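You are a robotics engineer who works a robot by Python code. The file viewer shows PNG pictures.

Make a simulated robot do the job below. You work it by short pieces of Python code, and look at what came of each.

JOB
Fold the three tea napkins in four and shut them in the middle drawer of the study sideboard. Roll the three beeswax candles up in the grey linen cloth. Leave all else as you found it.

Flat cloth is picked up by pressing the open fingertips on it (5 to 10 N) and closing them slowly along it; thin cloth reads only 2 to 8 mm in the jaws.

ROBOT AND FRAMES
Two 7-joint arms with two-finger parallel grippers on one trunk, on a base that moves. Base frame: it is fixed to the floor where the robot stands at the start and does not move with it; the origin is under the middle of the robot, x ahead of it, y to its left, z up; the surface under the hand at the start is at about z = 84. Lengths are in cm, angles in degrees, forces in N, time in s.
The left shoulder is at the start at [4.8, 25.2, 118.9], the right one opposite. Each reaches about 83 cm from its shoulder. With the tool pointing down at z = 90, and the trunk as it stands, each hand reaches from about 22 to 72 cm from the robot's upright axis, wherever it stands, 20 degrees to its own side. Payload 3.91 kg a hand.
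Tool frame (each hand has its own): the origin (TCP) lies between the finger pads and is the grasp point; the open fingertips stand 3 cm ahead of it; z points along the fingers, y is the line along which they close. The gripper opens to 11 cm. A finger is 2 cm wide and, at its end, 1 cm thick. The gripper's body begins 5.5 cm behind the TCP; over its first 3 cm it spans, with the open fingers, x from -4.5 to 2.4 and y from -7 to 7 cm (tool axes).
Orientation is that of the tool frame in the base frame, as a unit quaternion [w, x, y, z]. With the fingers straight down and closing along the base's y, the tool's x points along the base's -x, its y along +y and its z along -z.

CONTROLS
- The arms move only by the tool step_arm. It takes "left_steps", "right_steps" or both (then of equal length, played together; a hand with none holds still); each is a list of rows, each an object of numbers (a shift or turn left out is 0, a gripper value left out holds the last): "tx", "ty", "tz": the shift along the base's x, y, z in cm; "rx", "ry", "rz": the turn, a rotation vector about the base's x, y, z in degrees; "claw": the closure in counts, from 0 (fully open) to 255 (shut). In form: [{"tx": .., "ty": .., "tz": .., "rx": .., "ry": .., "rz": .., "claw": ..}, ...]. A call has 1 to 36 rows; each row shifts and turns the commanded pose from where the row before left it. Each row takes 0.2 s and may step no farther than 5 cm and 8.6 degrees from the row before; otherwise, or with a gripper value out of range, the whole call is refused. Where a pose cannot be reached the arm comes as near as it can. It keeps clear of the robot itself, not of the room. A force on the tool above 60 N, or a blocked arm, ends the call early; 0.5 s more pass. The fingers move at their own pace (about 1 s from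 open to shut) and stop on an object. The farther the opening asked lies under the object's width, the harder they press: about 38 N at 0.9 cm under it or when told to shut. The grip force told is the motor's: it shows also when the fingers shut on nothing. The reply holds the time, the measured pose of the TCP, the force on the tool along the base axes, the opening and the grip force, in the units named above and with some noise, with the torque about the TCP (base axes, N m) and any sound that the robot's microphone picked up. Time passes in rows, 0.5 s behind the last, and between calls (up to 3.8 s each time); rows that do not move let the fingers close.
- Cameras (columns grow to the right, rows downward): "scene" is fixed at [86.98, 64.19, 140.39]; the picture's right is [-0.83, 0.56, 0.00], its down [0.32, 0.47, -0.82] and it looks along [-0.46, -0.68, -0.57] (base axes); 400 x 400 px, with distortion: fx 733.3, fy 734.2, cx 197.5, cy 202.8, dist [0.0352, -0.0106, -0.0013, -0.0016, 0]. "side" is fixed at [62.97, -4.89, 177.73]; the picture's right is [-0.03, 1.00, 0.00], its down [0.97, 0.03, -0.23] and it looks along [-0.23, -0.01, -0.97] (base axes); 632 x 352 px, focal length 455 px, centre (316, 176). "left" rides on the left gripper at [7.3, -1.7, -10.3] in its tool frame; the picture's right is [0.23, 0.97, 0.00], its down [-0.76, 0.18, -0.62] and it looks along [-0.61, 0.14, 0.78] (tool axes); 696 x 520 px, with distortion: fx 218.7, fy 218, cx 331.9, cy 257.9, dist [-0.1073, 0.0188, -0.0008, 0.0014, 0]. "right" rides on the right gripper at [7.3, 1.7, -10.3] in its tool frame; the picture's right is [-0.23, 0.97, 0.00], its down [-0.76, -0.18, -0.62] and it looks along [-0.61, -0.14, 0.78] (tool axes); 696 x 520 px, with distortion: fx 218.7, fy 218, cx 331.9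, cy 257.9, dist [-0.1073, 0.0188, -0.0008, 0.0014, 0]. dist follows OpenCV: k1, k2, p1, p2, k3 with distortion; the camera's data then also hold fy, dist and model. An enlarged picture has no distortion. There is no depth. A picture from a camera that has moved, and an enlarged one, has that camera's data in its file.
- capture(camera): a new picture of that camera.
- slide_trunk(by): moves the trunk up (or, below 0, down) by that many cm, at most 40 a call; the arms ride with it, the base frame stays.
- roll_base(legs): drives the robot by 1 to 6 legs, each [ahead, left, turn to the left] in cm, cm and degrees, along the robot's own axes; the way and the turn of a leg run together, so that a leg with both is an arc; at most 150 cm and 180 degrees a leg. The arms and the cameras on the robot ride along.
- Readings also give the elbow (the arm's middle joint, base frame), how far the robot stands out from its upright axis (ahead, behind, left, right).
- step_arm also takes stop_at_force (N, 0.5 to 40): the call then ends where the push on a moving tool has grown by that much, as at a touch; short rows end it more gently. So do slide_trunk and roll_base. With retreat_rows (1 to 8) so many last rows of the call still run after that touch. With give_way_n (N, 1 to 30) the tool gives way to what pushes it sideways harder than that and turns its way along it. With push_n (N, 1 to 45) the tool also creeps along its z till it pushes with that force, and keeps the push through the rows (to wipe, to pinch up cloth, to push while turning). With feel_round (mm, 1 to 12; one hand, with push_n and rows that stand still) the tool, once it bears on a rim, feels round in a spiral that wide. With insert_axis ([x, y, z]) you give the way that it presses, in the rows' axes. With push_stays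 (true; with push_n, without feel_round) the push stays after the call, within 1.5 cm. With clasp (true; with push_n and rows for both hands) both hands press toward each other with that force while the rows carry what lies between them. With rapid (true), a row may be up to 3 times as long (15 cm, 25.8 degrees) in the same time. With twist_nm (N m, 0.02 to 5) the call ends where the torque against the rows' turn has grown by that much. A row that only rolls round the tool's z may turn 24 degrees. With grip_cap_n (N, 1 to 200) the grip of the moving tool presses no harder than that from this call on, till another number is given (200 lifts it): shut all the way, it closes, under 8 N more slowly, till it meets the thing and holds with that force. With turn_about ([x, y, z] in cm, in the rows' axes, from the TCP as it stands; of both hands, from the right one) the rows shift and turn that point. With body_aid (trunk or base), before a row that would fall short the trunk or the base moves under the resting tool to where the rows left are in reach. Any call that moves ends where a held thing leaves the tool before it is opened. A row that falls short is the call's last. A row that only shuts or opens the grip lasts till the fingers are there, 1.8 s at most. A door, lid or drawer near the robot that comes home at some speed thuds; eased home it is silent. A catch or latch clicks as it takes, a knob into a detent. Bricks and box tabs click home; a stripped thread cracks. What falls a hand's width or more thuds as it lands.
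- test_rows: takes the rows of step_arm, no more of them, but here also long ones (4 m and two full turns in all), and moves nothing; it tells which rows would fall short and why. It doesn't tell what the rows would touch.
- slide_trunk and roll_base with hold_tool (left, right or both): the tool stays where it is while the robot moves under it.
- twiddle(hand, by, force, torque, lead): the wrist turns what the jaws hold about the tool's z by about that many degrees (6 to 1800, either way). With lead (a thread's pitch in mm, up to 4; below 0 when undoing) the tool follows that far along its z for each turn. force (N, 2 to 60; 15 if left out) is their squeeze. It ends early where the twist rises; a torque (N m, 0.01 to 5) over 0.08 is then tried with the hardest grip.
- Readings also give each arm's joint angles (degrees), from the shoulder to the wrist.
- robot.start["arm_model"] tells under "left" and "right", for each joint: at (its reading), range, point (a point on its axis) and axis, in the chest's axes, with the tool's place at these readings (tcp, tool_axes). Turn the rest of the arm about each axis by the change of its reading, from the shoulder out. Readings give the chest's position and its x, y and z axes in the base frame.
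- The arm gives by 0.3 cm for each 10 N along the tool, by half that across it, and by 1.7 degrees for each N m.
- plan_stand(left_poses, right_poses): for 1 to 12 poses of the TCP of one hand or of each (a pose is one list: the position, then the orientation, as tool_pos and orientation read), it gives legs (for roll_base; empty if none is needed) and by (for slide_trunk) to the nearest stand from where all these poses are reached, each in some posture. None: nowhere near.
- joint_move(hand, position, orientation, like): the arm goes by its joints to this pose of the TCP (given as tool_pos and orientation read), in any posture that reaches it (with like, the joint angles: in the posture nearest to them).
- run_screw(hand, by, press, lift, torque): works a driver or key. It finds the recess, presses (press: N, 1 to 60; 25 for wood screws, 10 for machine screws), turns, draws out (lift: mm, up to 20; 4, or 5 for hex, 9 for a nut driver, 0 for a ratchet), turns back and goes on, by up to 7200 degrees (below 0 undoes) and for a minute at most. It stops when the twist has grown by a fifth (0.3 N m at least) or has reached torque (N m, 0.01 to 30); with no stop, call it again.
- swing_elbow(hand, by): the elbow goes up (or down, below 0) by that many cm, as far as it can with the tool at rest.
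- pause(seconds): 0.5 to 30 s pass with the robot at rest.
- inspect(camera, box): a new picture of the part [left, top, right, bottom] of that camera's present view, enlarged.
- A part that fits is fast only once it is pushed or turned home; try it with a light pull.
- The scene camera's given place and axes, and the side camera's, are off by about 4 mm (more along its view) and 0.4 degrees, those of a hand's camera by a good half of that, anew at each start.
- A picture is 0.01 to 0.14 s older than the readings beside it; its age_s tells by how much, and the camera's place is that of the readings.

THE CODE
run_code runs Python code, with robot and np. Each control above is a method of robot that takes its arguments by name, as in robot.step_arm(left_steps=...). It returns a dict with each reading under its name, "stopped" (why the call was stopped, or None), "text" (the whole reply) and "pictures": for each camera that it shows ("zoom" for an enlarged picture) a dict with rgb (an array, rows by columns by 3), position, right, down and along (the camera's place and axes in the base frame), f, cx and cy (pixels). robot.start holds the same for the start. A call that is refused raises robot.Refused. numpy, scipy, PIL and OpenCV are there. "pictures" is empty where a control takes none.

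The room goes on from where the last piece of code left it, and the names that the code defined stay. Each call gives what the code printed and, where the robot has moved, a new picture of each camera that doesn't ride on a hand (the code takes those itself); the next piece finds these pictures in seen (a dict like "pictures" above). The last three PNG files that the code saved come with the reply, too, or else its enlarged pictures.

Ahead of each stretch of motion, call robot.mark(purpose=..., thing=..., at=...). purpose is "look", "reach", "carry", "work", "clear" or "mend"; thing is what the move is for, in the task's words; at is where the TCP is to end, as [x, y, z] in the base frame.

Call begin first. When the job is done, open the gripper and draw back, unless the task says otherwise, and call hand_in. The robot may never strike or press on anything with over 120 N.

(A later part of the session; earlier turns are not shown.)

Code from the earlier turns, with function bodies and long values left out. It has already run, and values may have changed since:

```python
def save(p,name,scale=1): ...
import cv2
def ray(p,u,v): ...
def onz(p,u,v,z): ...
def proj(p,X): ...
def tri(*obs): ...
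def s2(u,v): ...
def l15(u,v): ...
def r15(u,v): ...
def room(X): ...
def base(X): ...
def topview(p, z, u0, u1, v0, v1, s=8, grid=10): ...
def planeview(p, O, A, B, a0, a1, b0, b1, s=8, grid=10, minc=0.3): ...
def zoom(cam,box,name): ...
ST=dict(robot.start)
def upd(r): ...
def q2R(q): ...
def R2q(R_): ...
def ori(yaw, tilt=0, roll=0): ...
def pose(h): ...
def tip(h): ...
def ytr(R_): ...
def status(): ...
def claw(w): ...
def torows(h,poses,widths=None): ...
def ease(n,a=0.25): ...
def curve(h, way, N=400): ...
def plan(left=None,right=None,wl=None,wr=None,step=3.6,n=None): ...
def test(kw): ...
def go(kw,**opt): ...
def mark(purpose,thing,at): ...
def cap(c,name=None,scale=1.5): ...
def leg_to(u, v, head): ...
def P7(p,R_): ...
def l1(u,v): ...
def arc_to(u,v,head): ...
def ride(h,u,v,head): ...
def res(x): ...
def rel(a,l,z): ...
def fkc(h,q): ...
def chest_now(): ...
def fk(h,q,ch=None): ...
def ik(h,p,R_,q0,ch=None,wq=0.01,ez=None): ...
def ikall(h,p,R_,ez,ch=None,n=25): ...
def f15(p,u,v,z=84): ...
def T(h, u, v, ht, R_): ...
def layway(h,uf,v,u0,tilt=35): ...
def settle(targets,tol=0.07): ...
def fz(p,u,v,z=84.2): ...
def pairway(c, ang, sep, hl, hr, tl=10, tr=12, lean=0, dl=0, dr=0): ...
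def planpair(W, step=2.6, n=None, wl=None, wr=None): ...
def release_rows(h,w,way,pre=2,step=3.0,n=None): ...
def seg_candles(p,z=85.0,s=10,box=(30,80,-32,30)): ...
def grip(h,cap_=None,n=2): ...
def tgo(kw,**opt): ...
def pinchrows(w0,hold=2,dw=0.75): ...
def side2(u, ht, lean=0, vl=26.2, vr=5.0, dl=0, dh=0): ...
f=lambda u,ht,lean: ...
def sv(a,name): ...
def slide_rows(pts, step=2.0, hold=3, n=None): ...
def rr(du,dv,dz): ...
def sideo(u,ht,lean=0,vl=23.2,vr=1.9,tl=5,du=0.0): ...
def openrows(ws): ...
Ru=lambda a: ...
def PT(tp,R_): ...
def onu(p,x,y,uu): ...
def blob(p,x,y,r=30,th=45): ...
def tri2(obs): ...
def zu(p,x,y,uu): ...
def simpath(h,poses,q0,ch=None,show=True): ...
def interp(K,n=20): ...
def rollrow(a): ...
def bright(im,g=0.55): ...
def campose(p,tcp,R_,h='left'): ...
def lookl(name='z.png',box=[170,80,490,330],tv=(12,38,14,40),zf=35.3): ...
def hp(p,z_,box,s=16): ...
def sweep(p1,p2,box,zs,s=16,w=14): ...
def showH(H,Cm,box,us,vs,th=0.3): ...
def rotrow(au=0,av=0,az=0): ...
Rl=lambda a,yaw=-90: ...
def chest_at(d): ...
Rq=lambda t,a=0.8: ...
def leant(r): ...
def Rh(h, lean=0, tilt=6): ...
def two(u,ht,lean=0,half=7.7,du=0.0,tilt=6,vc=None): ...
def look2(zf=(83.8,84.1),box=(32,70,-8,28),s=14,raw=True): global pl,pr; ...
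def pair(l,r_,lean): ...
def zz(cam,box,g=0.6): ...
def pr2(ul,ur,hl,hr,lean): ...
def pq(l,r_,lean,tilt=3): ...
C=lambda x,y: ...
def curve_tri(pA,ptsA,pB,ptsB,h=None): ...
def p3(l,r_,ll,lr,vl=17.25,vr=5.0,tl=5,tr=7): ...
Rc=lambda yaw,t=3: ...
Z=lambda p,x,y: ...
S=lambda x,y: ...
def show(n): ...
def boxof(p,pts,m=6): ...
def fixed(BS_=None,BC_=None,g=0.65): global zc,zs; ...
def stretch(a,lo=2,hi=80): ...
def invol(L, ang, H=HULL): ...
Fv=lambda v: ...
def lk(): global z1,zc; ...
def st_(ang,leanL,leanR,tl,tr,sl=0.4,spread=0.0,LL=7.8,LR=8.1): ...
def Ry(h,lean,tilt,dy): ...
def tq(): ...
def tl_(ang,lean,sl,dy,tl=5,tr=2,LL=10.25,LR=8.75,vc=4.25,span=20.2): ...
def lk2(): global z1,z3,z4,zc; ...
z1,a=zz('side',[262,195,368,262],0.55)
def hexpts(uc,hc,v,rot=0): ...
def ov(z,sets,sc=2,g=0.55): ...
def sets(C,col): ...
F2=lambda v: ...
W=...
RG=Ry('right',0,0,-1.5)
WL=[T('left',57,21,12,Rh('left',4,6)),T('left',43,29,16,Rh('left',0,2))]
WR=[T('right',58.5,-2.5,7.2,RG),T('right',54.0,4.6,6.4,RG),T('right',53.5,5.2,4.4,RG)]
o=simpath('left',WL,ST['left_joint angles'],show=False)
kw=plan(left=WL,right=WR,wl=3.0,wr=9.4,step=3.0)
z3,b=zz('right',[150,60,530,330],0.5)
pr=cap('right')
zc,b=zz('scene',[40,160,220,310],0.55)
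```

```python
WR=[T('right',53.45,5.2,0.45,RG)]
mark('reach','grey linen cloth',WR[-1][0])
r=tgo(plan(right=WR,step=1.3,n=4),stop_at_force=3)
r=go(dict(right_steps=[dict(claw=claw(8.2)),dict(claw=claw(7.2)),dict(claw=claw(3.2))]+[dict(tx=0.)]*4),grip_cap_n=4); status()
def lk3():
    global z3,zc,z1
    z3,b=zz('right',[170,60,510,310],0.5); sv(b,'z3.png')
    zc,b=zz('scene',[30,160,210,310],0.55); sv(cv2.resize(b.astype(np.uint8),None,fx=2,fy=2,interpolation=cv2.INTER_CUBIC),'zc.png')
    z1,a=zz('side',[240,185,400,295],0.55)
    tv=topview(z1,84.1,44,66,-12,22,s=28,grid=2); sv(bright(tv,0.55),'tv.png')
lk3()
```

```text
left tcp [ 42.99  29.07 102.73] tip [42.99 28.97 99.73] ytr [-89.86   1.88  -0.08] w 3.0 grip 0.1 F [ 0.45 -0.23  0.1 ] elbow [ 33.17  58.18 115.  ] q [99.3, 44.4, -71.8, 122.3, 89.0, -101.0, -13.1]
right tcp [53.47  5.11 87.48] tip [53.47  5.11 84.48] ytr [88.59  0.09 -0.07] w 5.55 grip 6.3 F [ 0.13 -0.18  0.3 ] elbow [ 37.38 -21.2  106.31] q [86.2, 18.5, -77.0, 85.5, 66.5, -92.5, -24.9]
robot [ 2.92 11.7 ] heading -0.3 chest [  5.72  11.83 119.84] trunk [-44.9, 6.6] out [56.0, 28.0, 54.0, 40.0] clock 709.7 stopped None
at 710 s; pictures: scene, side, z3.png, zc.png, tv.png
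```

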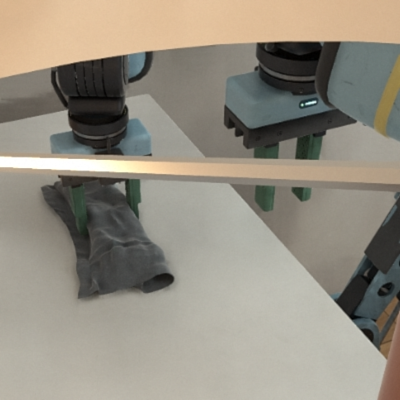

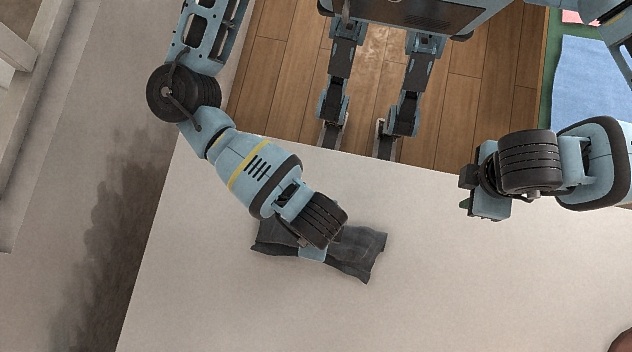

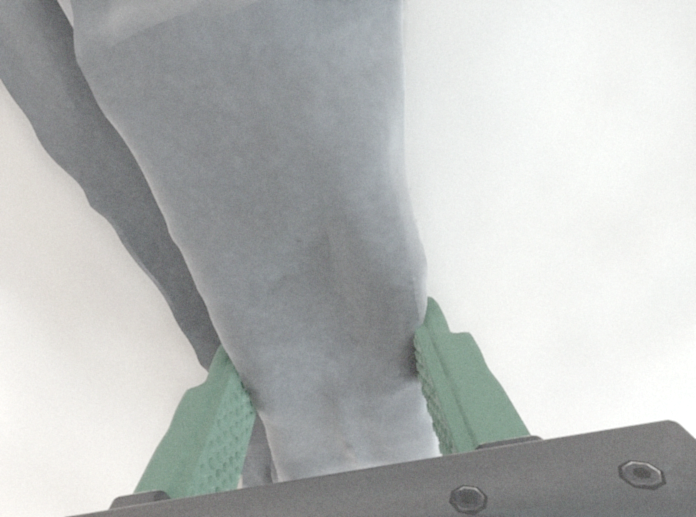

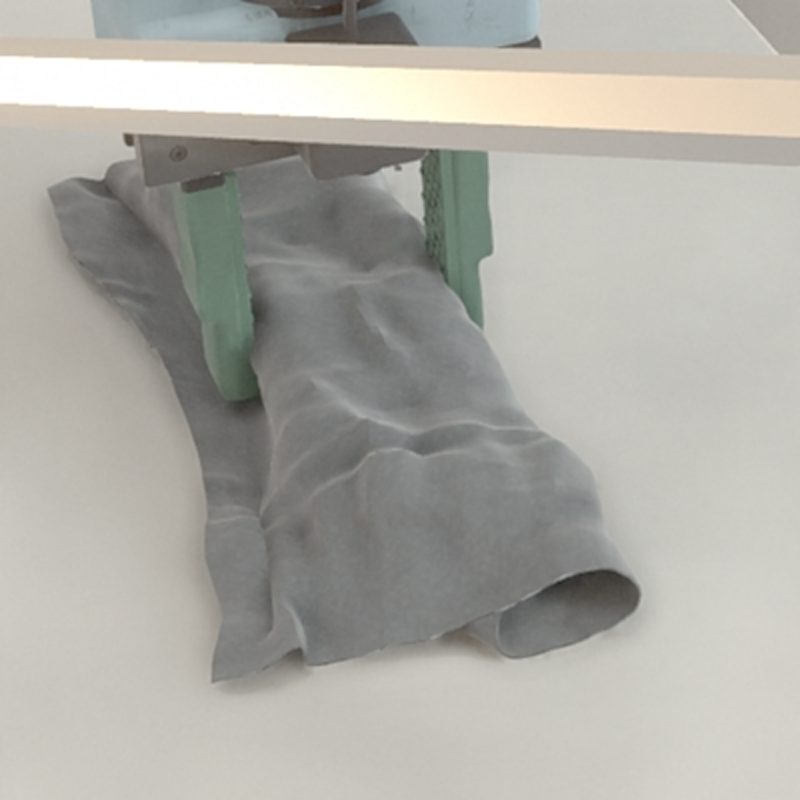

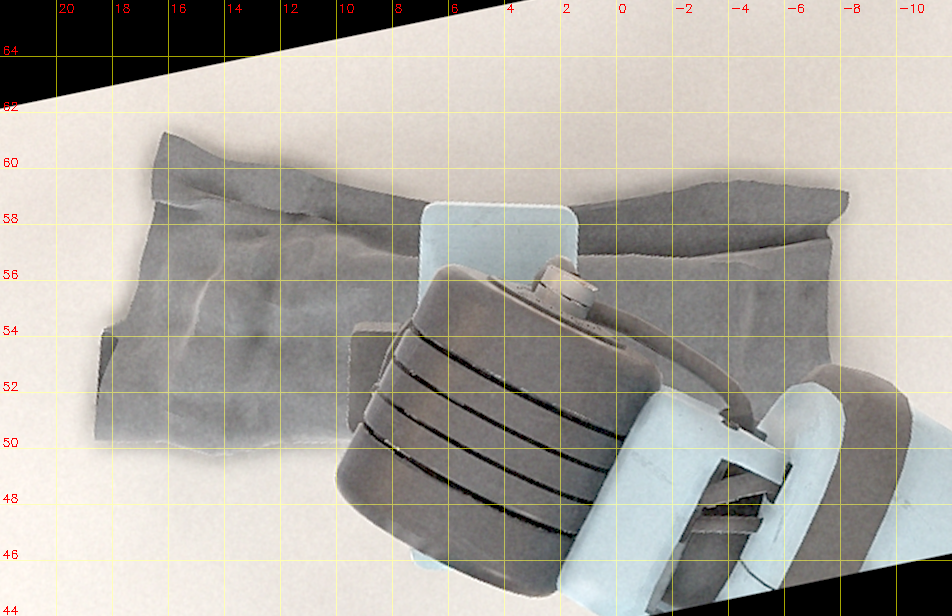

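```python
WR=[T('right',53.0,5.1,2.6,Ry('right',-2,0,-1.5)),T('right',51.6,5.1,5.2,Ry('right',-8,0,-1.5))]
mark('work','grey linen cloth',WR[-1][0])
r=tgo(plan(right=WR,step=1.0)); status(); lk3()
```

```text
STOPPED stopped in row 6 (right hand): the held thing left the tool; the commanded pose is now the measured one
left tcp [ 43.    29.07 102.72] tip [43.   28.97 99.72] ytr [-89.86   1.88  -0.08] w 3.0 grip 0.1 F [ 0.45 -0.23  0.1 ] elbow [ 33.17  58.18 115.  ] q [99.3, 44.4, -71.9, 122.3, 89.0, -101.0, -13.1]
right tcp [52.74  5.08 90.82] tip [52.5   5.08 87.83] ytr [88.67 -0.14  4.71] w 4.11 grip 0.0 F [-0.06 -0.21 -0.2 ] elbow [ 37.94 -21.02 107.61] q [88.5, 18.0, -74.3, 85.3, 72.4, -98.2, -25.0]
robot [ 2.92 11.7 ] heading -0.3 chest [  5.73  11.83 119.84] trunk [-44.9, 6.5] out [57.0, 28.0, 54.0, 40.0] clock 711.3 stopped stopped in row 6 (right hand): the held thing left the tool; the commanded pose is now the measured one
at 711 s; pictures: scene, side, z3.png, zc.png, tv.png
```

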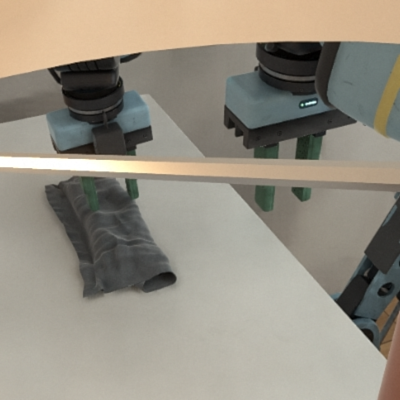

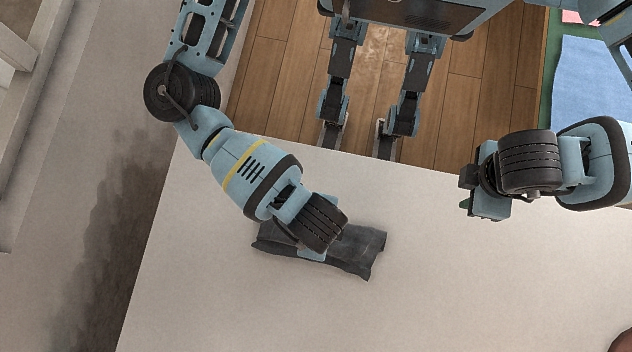

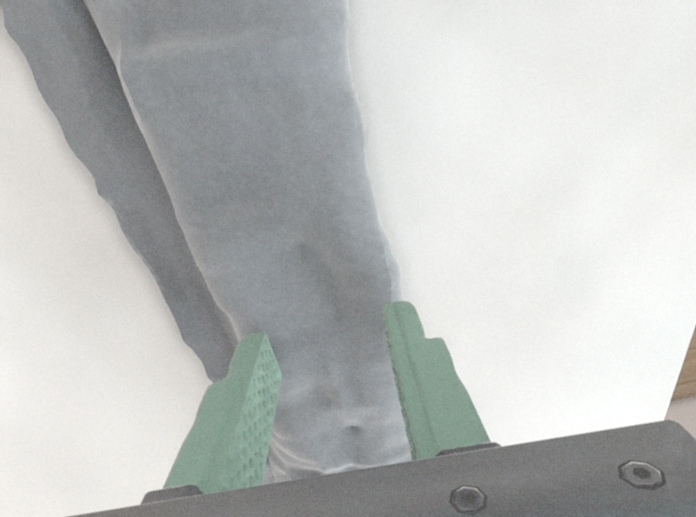

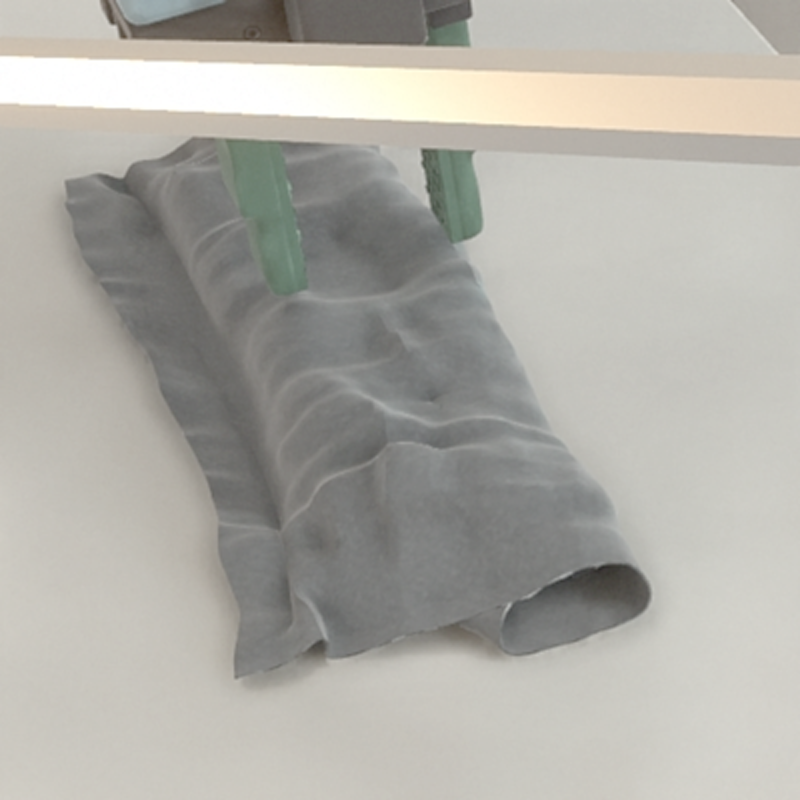

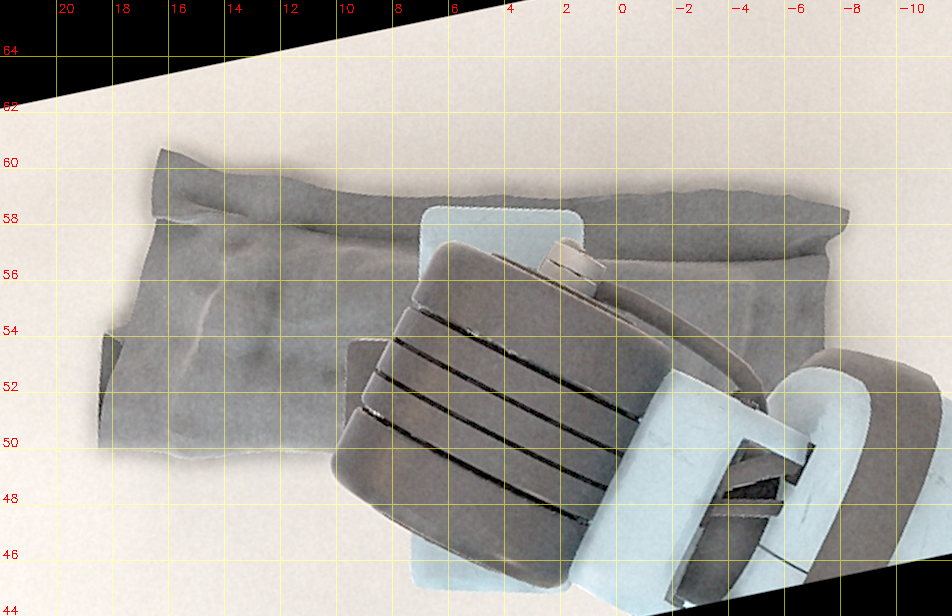

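```python
WR=[T('right',52.9,5.1,3.7,Ry('right',-1,0,-1.5)),T('right',53.2,5.1,2.4,RG),T('right',53.2,5.1,0.25,RG)]
kw=plan(right=WR,step=1.0,n=6)
kw['right_steps']=[dict(claw=claw(7.0)),dict(claw=claw(8.8))]+kw['right_steps']
mark('mend','grey linen cloth',WR[-1][0])
r=tgo(kw,stop_at_force=4); status()
r=go(dict(right_steps=[dict(claw=claw(7.6)),dict(claw=claw(6.6)),dict(claw=claw(2.4))]+[dict(tx=0.)]*3),grip_cap_n=10); status(); lk3()
```

```text
left tcp [ 42.99  29.07 102.73] tip [42.99 28.97 99.73] ytr [-89.86   1.88  -0.08] w 3.0 grip 0.0 F [ 0.23 -0.16  0.  ] elbow [ 33.17  58.18 115.  ] q [99.3, 44.4, -71.8, 122.3, 89.0, -101.0, -13.1]
right tcp [53.14  5.11 87.25] tip [53.15  5.13 84.25] ytr [88.6   0.34 -0.13] w 8.77 grip 0.0 F [ 0.03 -0.2   0.  ] elbow [ 37.18 -21.34 105.92] q [85.5, 18.7, -76.6, 86.3, 65.9, -92.6, -24.7]
robot [ 2.92 11.7 ] heading -0.3 chest [  5.73  11.82 119.84] trunk [-44.9, 6.5] out [56.0, 28.0, 54.0, 40.0] clock 714.6 stopped None
left tcp [ 42.98  29.07 102.73] tip [42.98 28.97 99.73] ytr [-89.86   1.88  -0.08] w 3.0 grip 0.1 F [ 0.23 -0.16  0.3 ] elbow [ 33.17  58.18 115.  ] q [99.3, 44.4, -71.9, 122.3, 89.0, -101.0, -13.1]
right tcp [53.15  5.1  87.28] tip [53.15  5.12 84.28] ytr [88.76  0.32  0.03] w 5.77 grip 8.6 F [-0.34 -0.37  1.1 ] elbow [ 37.18 -21.34 105.92] q [85.5, 18.7, -76.5, 86.2, 66.0, -92.7, -24.8]
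robot [ 2.92 11.7 ] heading -0.3 chest [  5.71  11.83 119.84] trunk [-44.9, 6.5] out [56.0, 28.0, 54.0, 40.0] clock 717.5 stopped None
at 718 s; pictures: scene, side, z3.png, zc.png, tv.png
```

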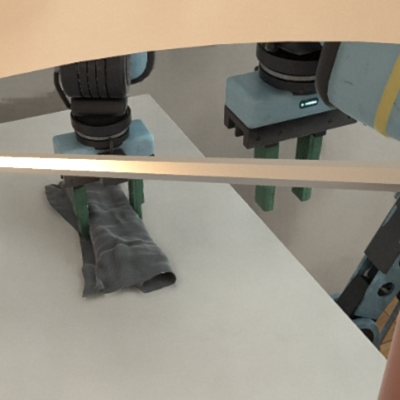

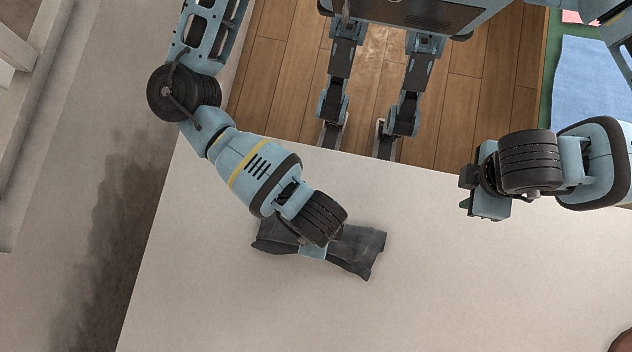

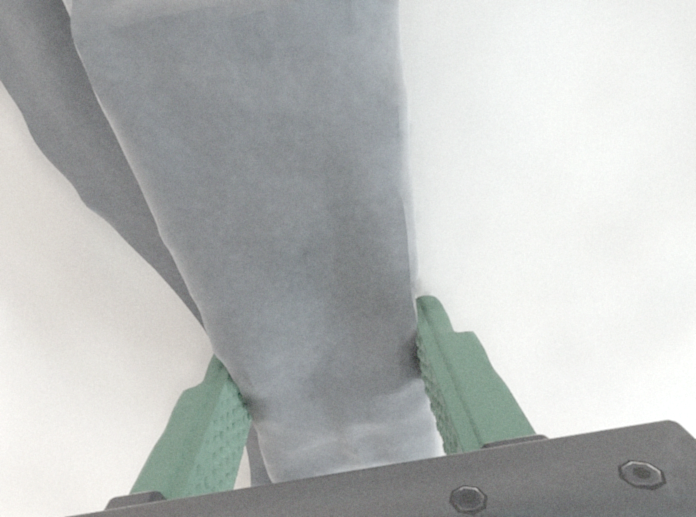

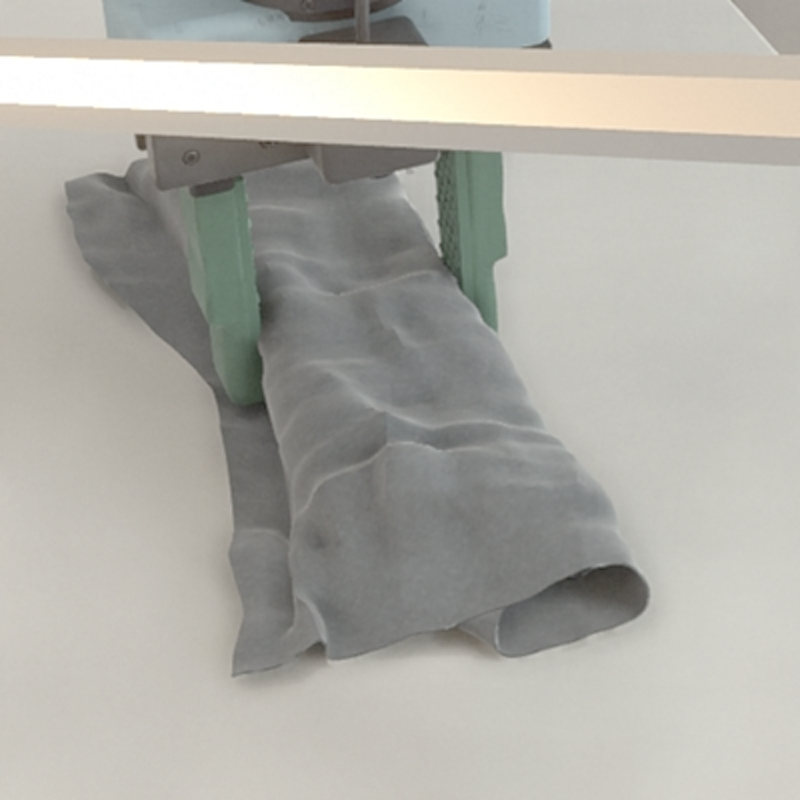

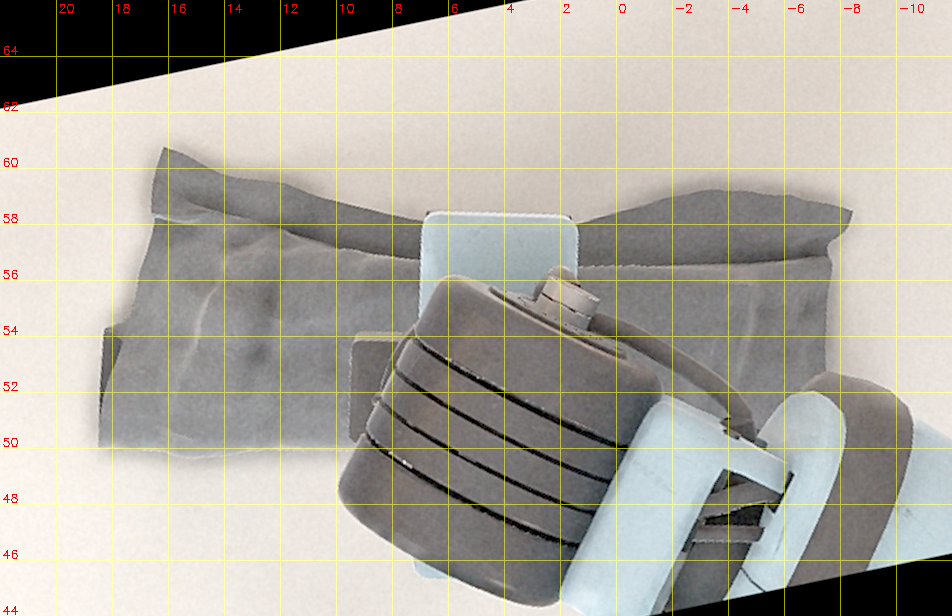

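```python
r=go(dict(right_steps=[rr(0,0,0.25),rr(0,0,0.3),rr(0,0,0.25),dict(tx=0.),dict(tx=0.),dict(tx=0.)])); status(); tq(); lk3()
```

```text
left tcp [ 42.99  29.07 102.73] tip [42.99 28.97 99.73] ytr [-89.86   1.88  -0.08] w 3.0 grip 0.0 F [0. 0. 0.] elbow [ 33.17  58.18 115.  ] q [99.3, 44.4, -71.8, 122.3, 89.0, -101.0, -13.1]
right tcp [53.23  5.07 88.12] tip [53.23  5.08 85.12] ytr [88.59  0.16  0.02] w 4.22 grip 0.2 F [-0.36 -0.27 -0.1 ] elbow [ 37.31 -21.41 106.32] q [86.1, 18.8, -76.0, 86.7, 66.5, -93.6, -24.6]
robot [ 2.92 11.7 ] heading -0.3 chest [  5.72  11.83 119.84] trunk [-44.9, 6.5] out [56.0, 28.0, 54.0, 40.0] clock 719.3 stopped None
left torque(room) [-0.    0.01  0.  ]
right torque(room) [ 0.03 -0.01  0.  ]
at 720 s; pictures: scene, side, z3.png, zc.png, tv.png
```

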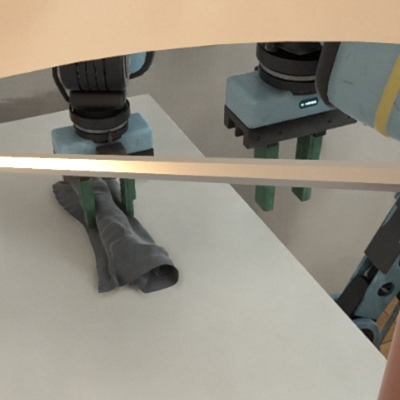

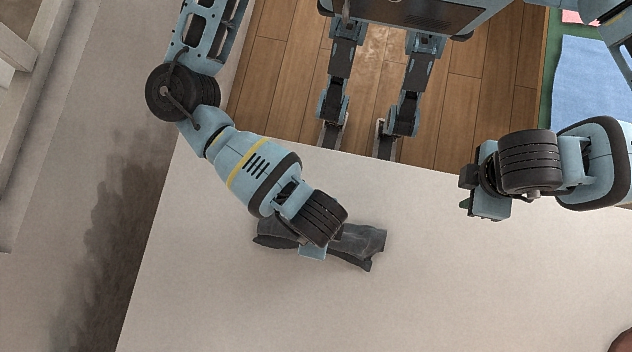

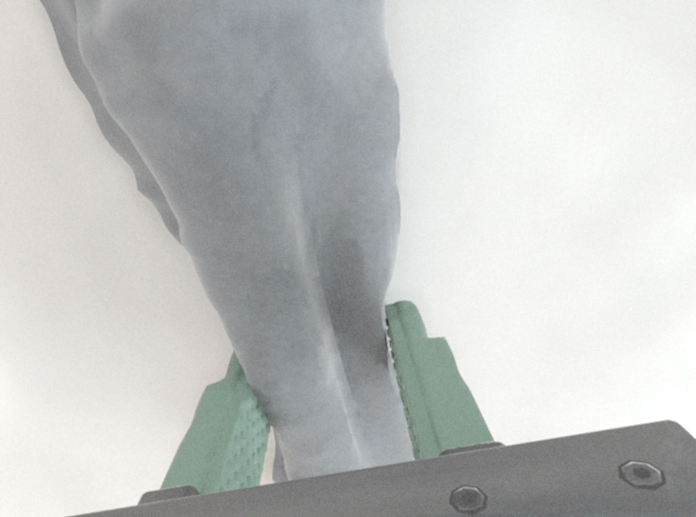

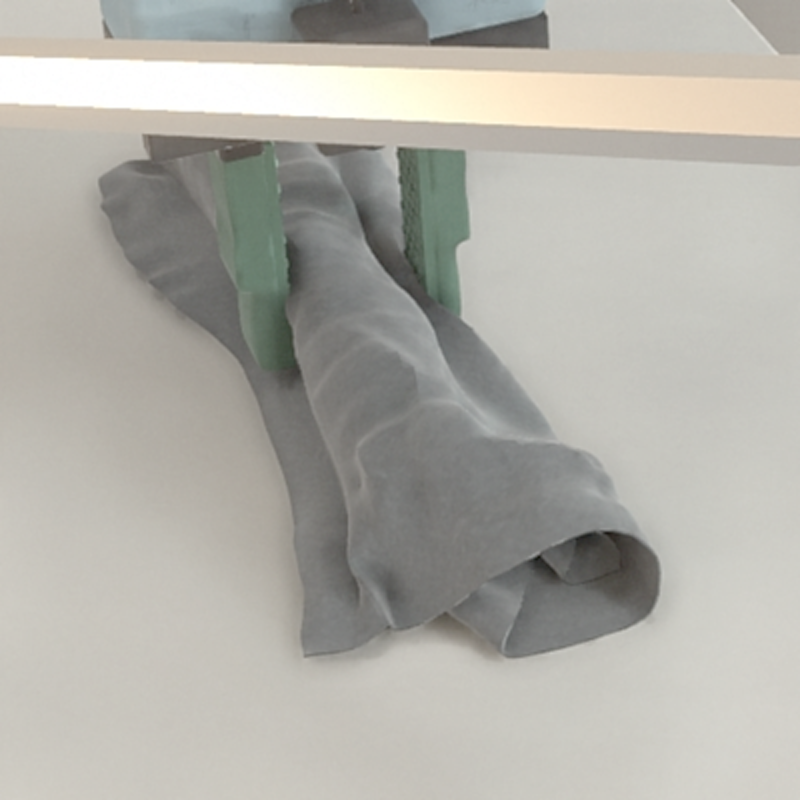

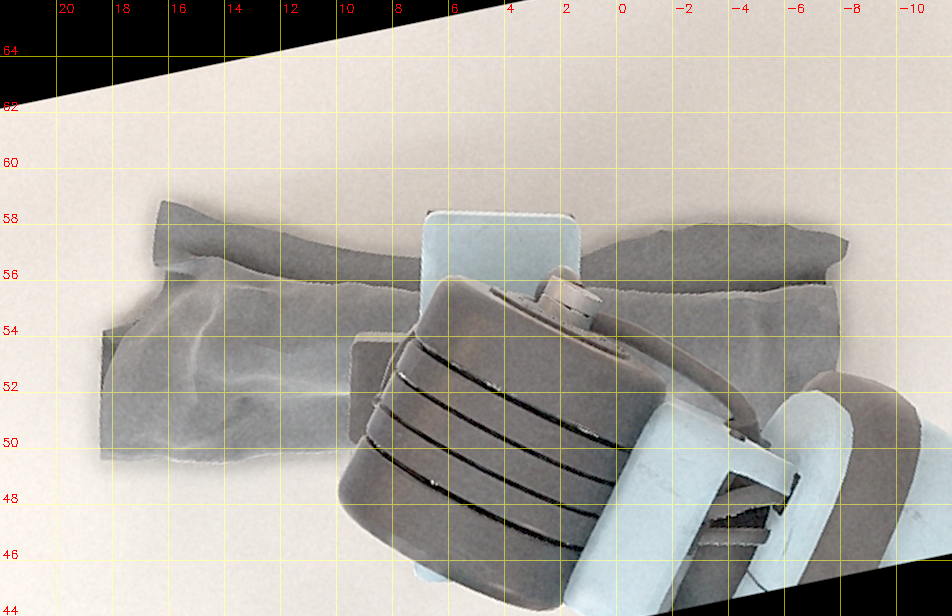

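```python
r=go(dict(right_steps=[dict(**rr(0,0,-0.25),claw=claw(4.8)),rr(0,0,-0.3),rr(0,0,-0.2)]),stop_at_force=4); status()
r=go(dict(right_steps=[dict(claw=claw(1.6))]+[dict(tx=0.)]*3),grip_cap_n=10); status(); tq(); lk3()
```

```text
left tcp [ 43.    29.07 102.73] tip [43.   28.97 99.73] ytr [-89.86   1.88  -0.08] w 3.0 grip 0.0 F [ 0.37 -0.34  0.1 ] elbow [ 33.17  58.18 115.  ] q [99.3, 44.4, -71.8, 122.3, 89.0, -101.0, -13.1]
right tcp [53.19  5.09 87.31] tip [53.19  5.11 84.31] ytr [88.59  0.32  0.03] w 4.77 grip 0.3 F [ 0.35 -0.24  0.  ] elbow [ 37.18 -21.34 105.91] q [85.4, 18.7, -76.4, 86.2, 65.9, -92.8, -24.9]
robot [ 2.92 11.7 ] heading -0.3 chest [  5.73  11.82 119.84] trunk [-44.9, 6.5] out [56.0, 28.0, 54.0, 40.0] clock 720.8 stopped None
left tcp [ 43.    29.07 102.73] tip [43.   28.97 99.73] ytr [-89.86   1.88  -0.08] w 3.0 grip 0.1 F [ 0.35 -0.24  0.2 ] elbow [ 33.17  58.18 115.  ] q [99.3, 44.4, -71.9, 122.3, 89.0, -101.0, -13.1]
right tcp [53.21  5.12 87.4 ] tip [53.22  5.13 84.4 ] ytr [88.59  0.25 -0.06] w 3.63 grip 9.6 F [-0.13 -0.43  0.  ] elbow [ 37.18 -21.34 105.91] q [85.5, 18.7, -76.3, 86.2, 65.9, -92.9, -24.9]
robot [ 2.92 11.7 ] heading -0.3 chest [  5.73  11.82 119.84] trunk [-44.9, 6.5] out [56.0, 28.0, 54.0, 40.0] clock 722.8 stopped None
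left torque(room) [ 0.03  0.06 -0.01]
right torque(room) [ 0.04 -0.01  0.02]
at 723 s; pictures: scene, side, z3.png, zc.png, tv.png
```

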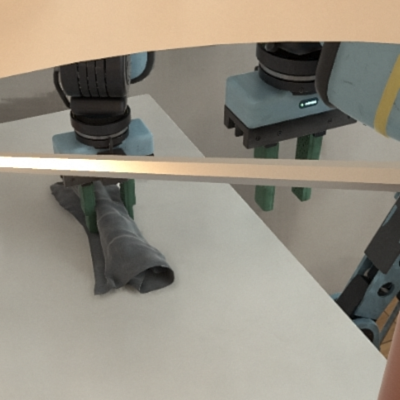

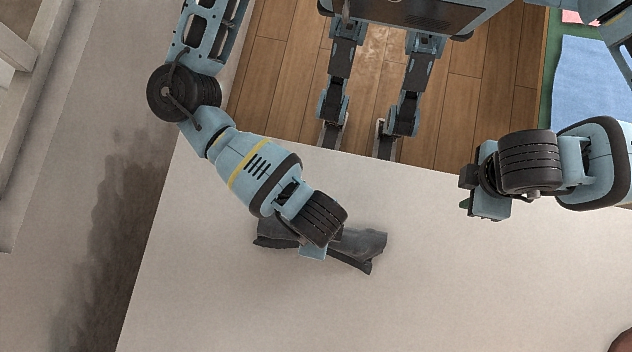

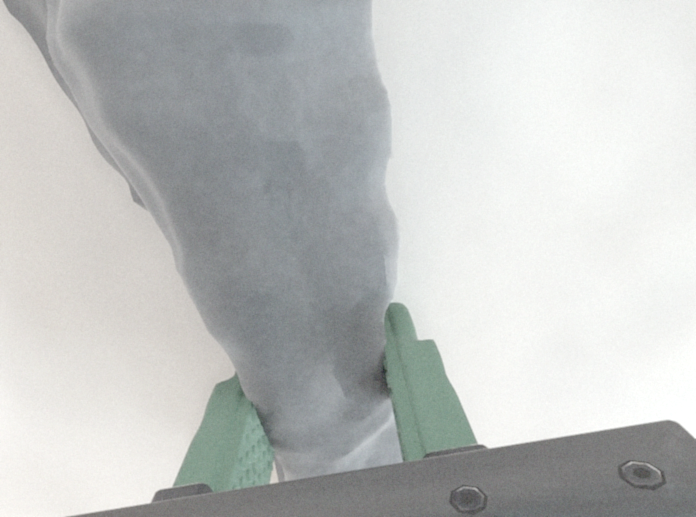

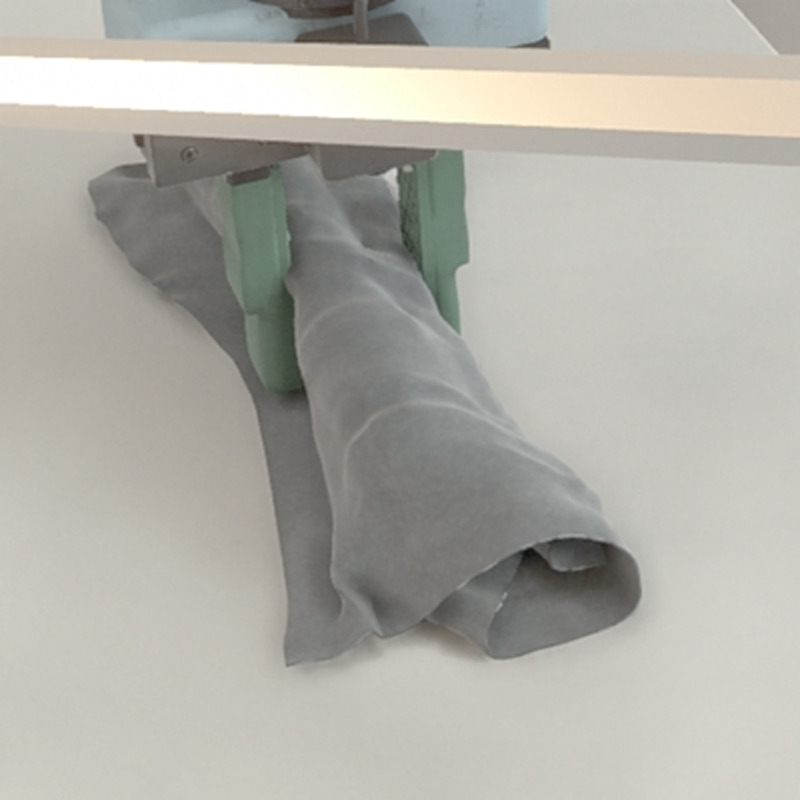

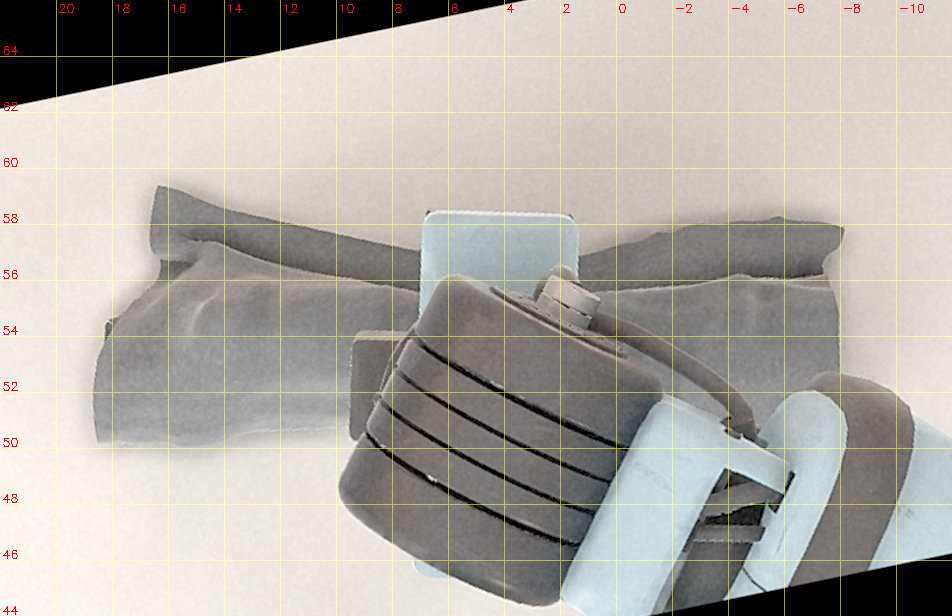

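```python
r=go(dict(right_steps=[rr(0,0,0.3),rr(0,0,0.4),rr(0,0,0.3),dict(tx=0.),dict(tx=0.),dict(tx=0.)])); status(); tq(); lk3()
```

```text
left tcp [ 42.99  29.07 102.74] tip [42.99 28.97 99.74] ytr [-89.86   1.88  -0.08] w 3.0 grip 0.1 F [ 0.12 -0.08  0.  ] elbow [ 33.17  58.18 115.  ] q [99.3, 44.4, -71.9, 122.3, 89.0, -101.0, -13.1]
right tcp [53.26  5.08 88.44] tip [53.27  5.1  85.44] ytr [88.6   0.27 -0.22] w 2.15 grip 7.1 F [ 0.48 -0.42  1.6 ] elbow [ 37.29 -21.43 106.42] q [86.2, 18.8, -75.7, 86.9, 66.4, -93.9, -24.5]
robot [ 2.92 11.7 ] heading -0.3 chest [  5.72  11.83 119.85] trunk [-44.9, 6.5] out [56.0, 28.0, 54.0, 40.0] clock 724.4 stopped None
left torque(room) [-0.    0.02 -0.01]
right torque(room) [ 0.06 -0.03  0.  ]
at 725 s; pictures: scene, side, z3.png, zc.png, tv.png
```

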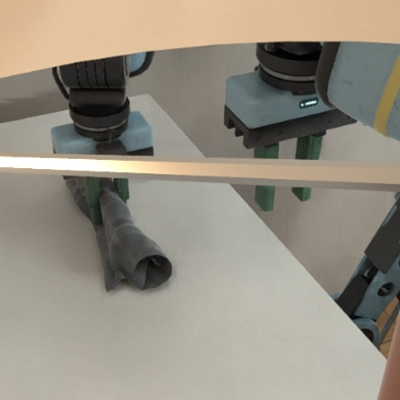

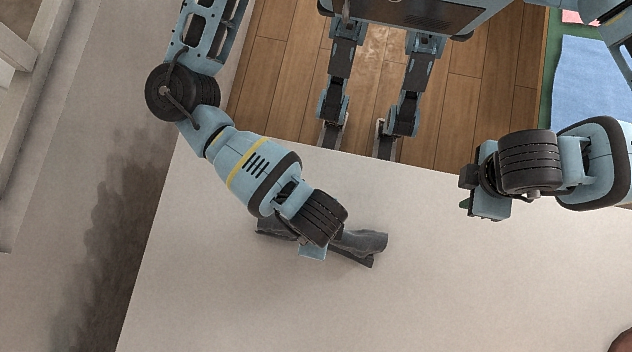

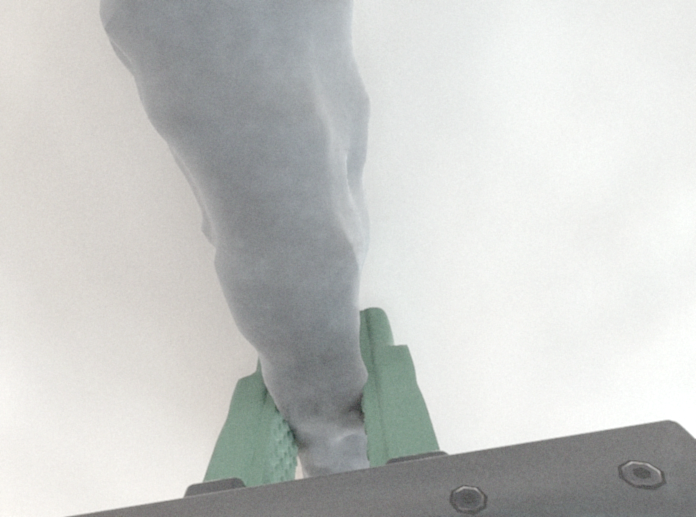

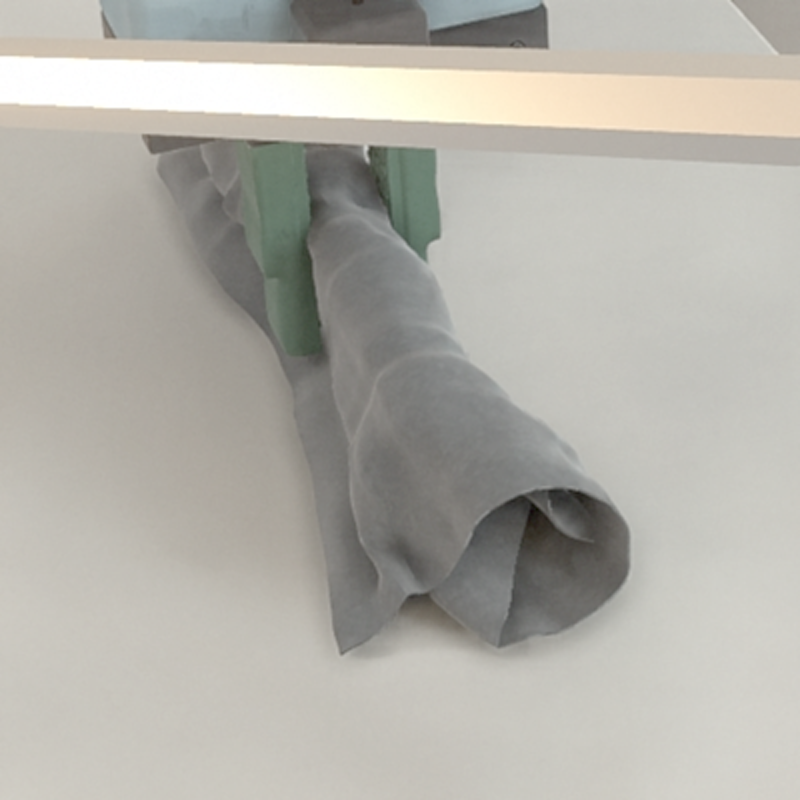

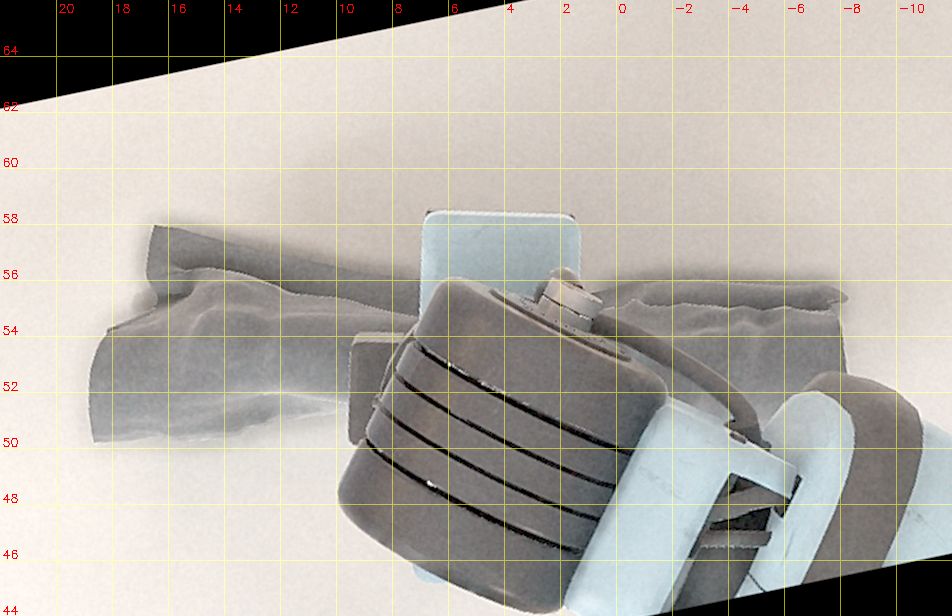

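```python
WR=[T('right',53.1,5.1,2.6,Ry('right',-1,0,-1.5)),T('right',52.3,5.1,3.9,Ry('right',-4,0,-1.5))]
mark('work','grey linen cloth',WR[-1][0])
kw=plan(right=WR,step=1.0,n=4); kw['right_steps']=[dict(claw=claw(1.2))]+kw['right_steps']
r=tgo(kw,grip_cap_n=12); status(); tq(); lk3()
```

```text
left tcp [ 43.    29.07 102.73] tip [43.   28.97 99.73] ytr [-89.86   1.88  -0.08] w 3.0 grip 0.1 F [ 0.15 -0.28  0.2 ] elbow [ 33.17  58.18 115.  ] q [99.3, 44.4, -71.8, 122.3, 89.0, -101.0, -13.1]
right tcp [52.49  5.12 90.85] tip [52.27  5.12 87.86] ytr [88.19 -0.11  4.22] w 2.04 grip 10.1 F [ 0.03 -0.2  -1.5 ] elbow [ 37.77 -21.14 107.3 ] q [87.8, 18.2, -73.6, 86.5, 71.4, -98.7, -24.1]
robot [ 2.91 11.71] heading -0.3 chest [  5.73  11.83 119.84] trunk [-44.9, 6.5] out [56.0, 28.0, 54.0, 40.0] clock 725.9 stopped None
left torque(room) [ 0.04  0.03 -0.02]
right torque(room) [0.03 0.01 0.  ]
at 726 s; pictures: scene, side, z3.png, zc.png, tv.png
```

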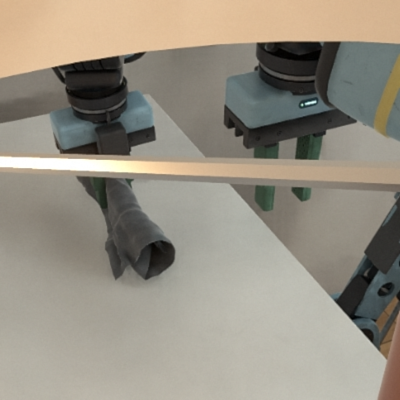

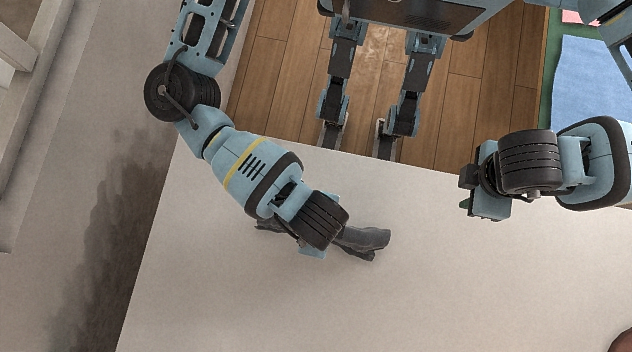

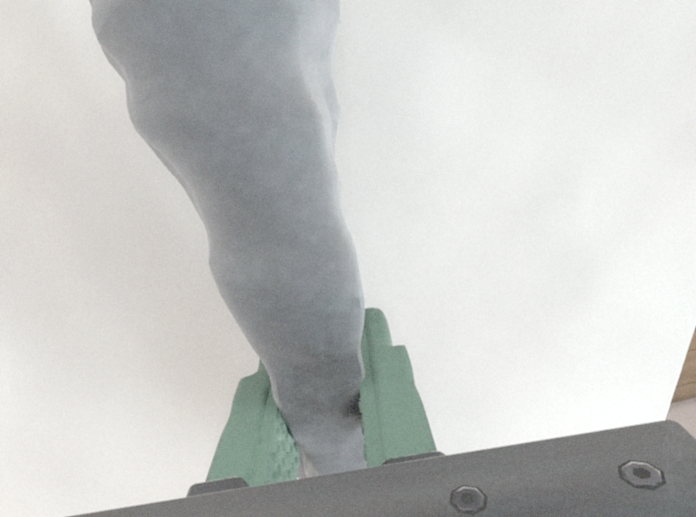

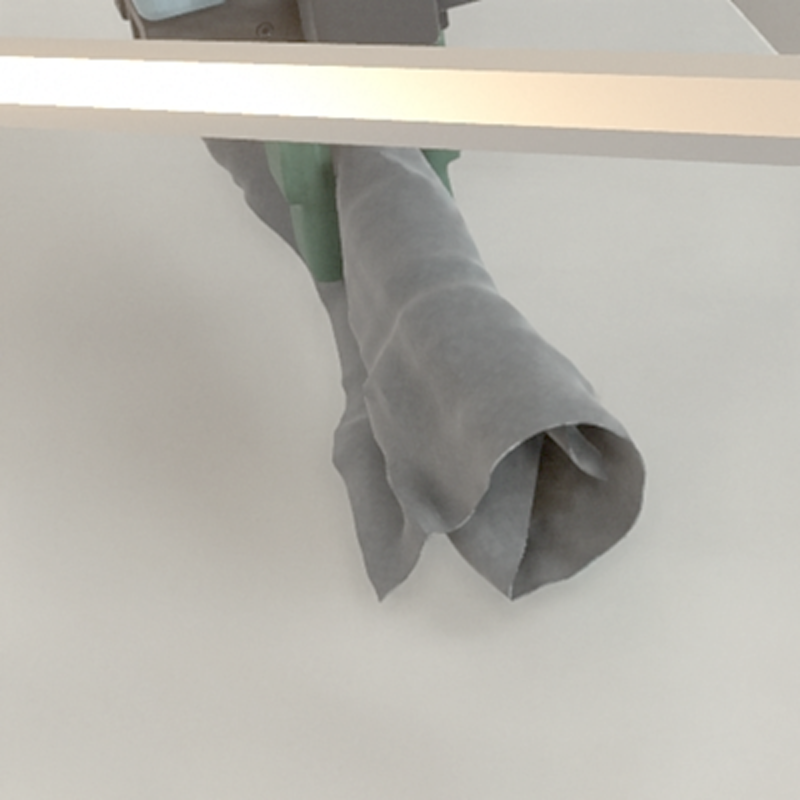

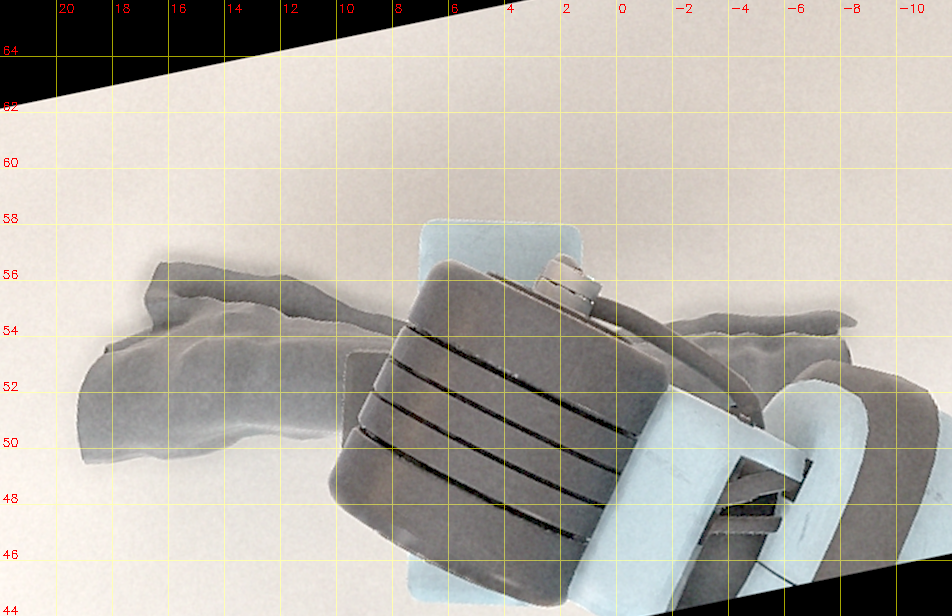

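```python
def tv2px(z,u,v,zz_=84.1): return proj(z,base(np.array([u,v,zz_])))[0]
print('tail corner',tri2([(zc,381/2,601/2),(z1,*tv2px(z1,56.55,16.4))]))
print('inner tube corner',tri2([(zc,513/2,599/2),(z1,*tv2px(z1,53.5,18.25))]))
print('edge kink',tri2([(zc,333/2,457/2),(z1,*tv2px(z1,56.1,11.7))]))
print('near wall',tri2([(zc,645/2,475/2),(z1,*tv2px(z1,49.5,19.0))]))
pl=cap('left'); sv(bright(pl['rgb'],0.7),'pl.png')
pr=cap('right'); sv(bright(pr['rgb'],0.7),'pr.png')
```

```text
tail corner (array([56.66, 16.32, 84.69]), [0.0674103976974815, 0.0674103976974719])
inner tube corner (array([53.67, 18.1 , 85.11]), [0.07414688055612408, 0.07414688055610326])
edge kink (array([56.29, 11.58, 85.87]), [0.06432320488014477, 0.06432320488014331])
near wall (array([50.12, 18.43, 88.23]), [0.03443146583215155, 0.03443146583216229])
at 726 s; pictures: pl.png, pr.png
```

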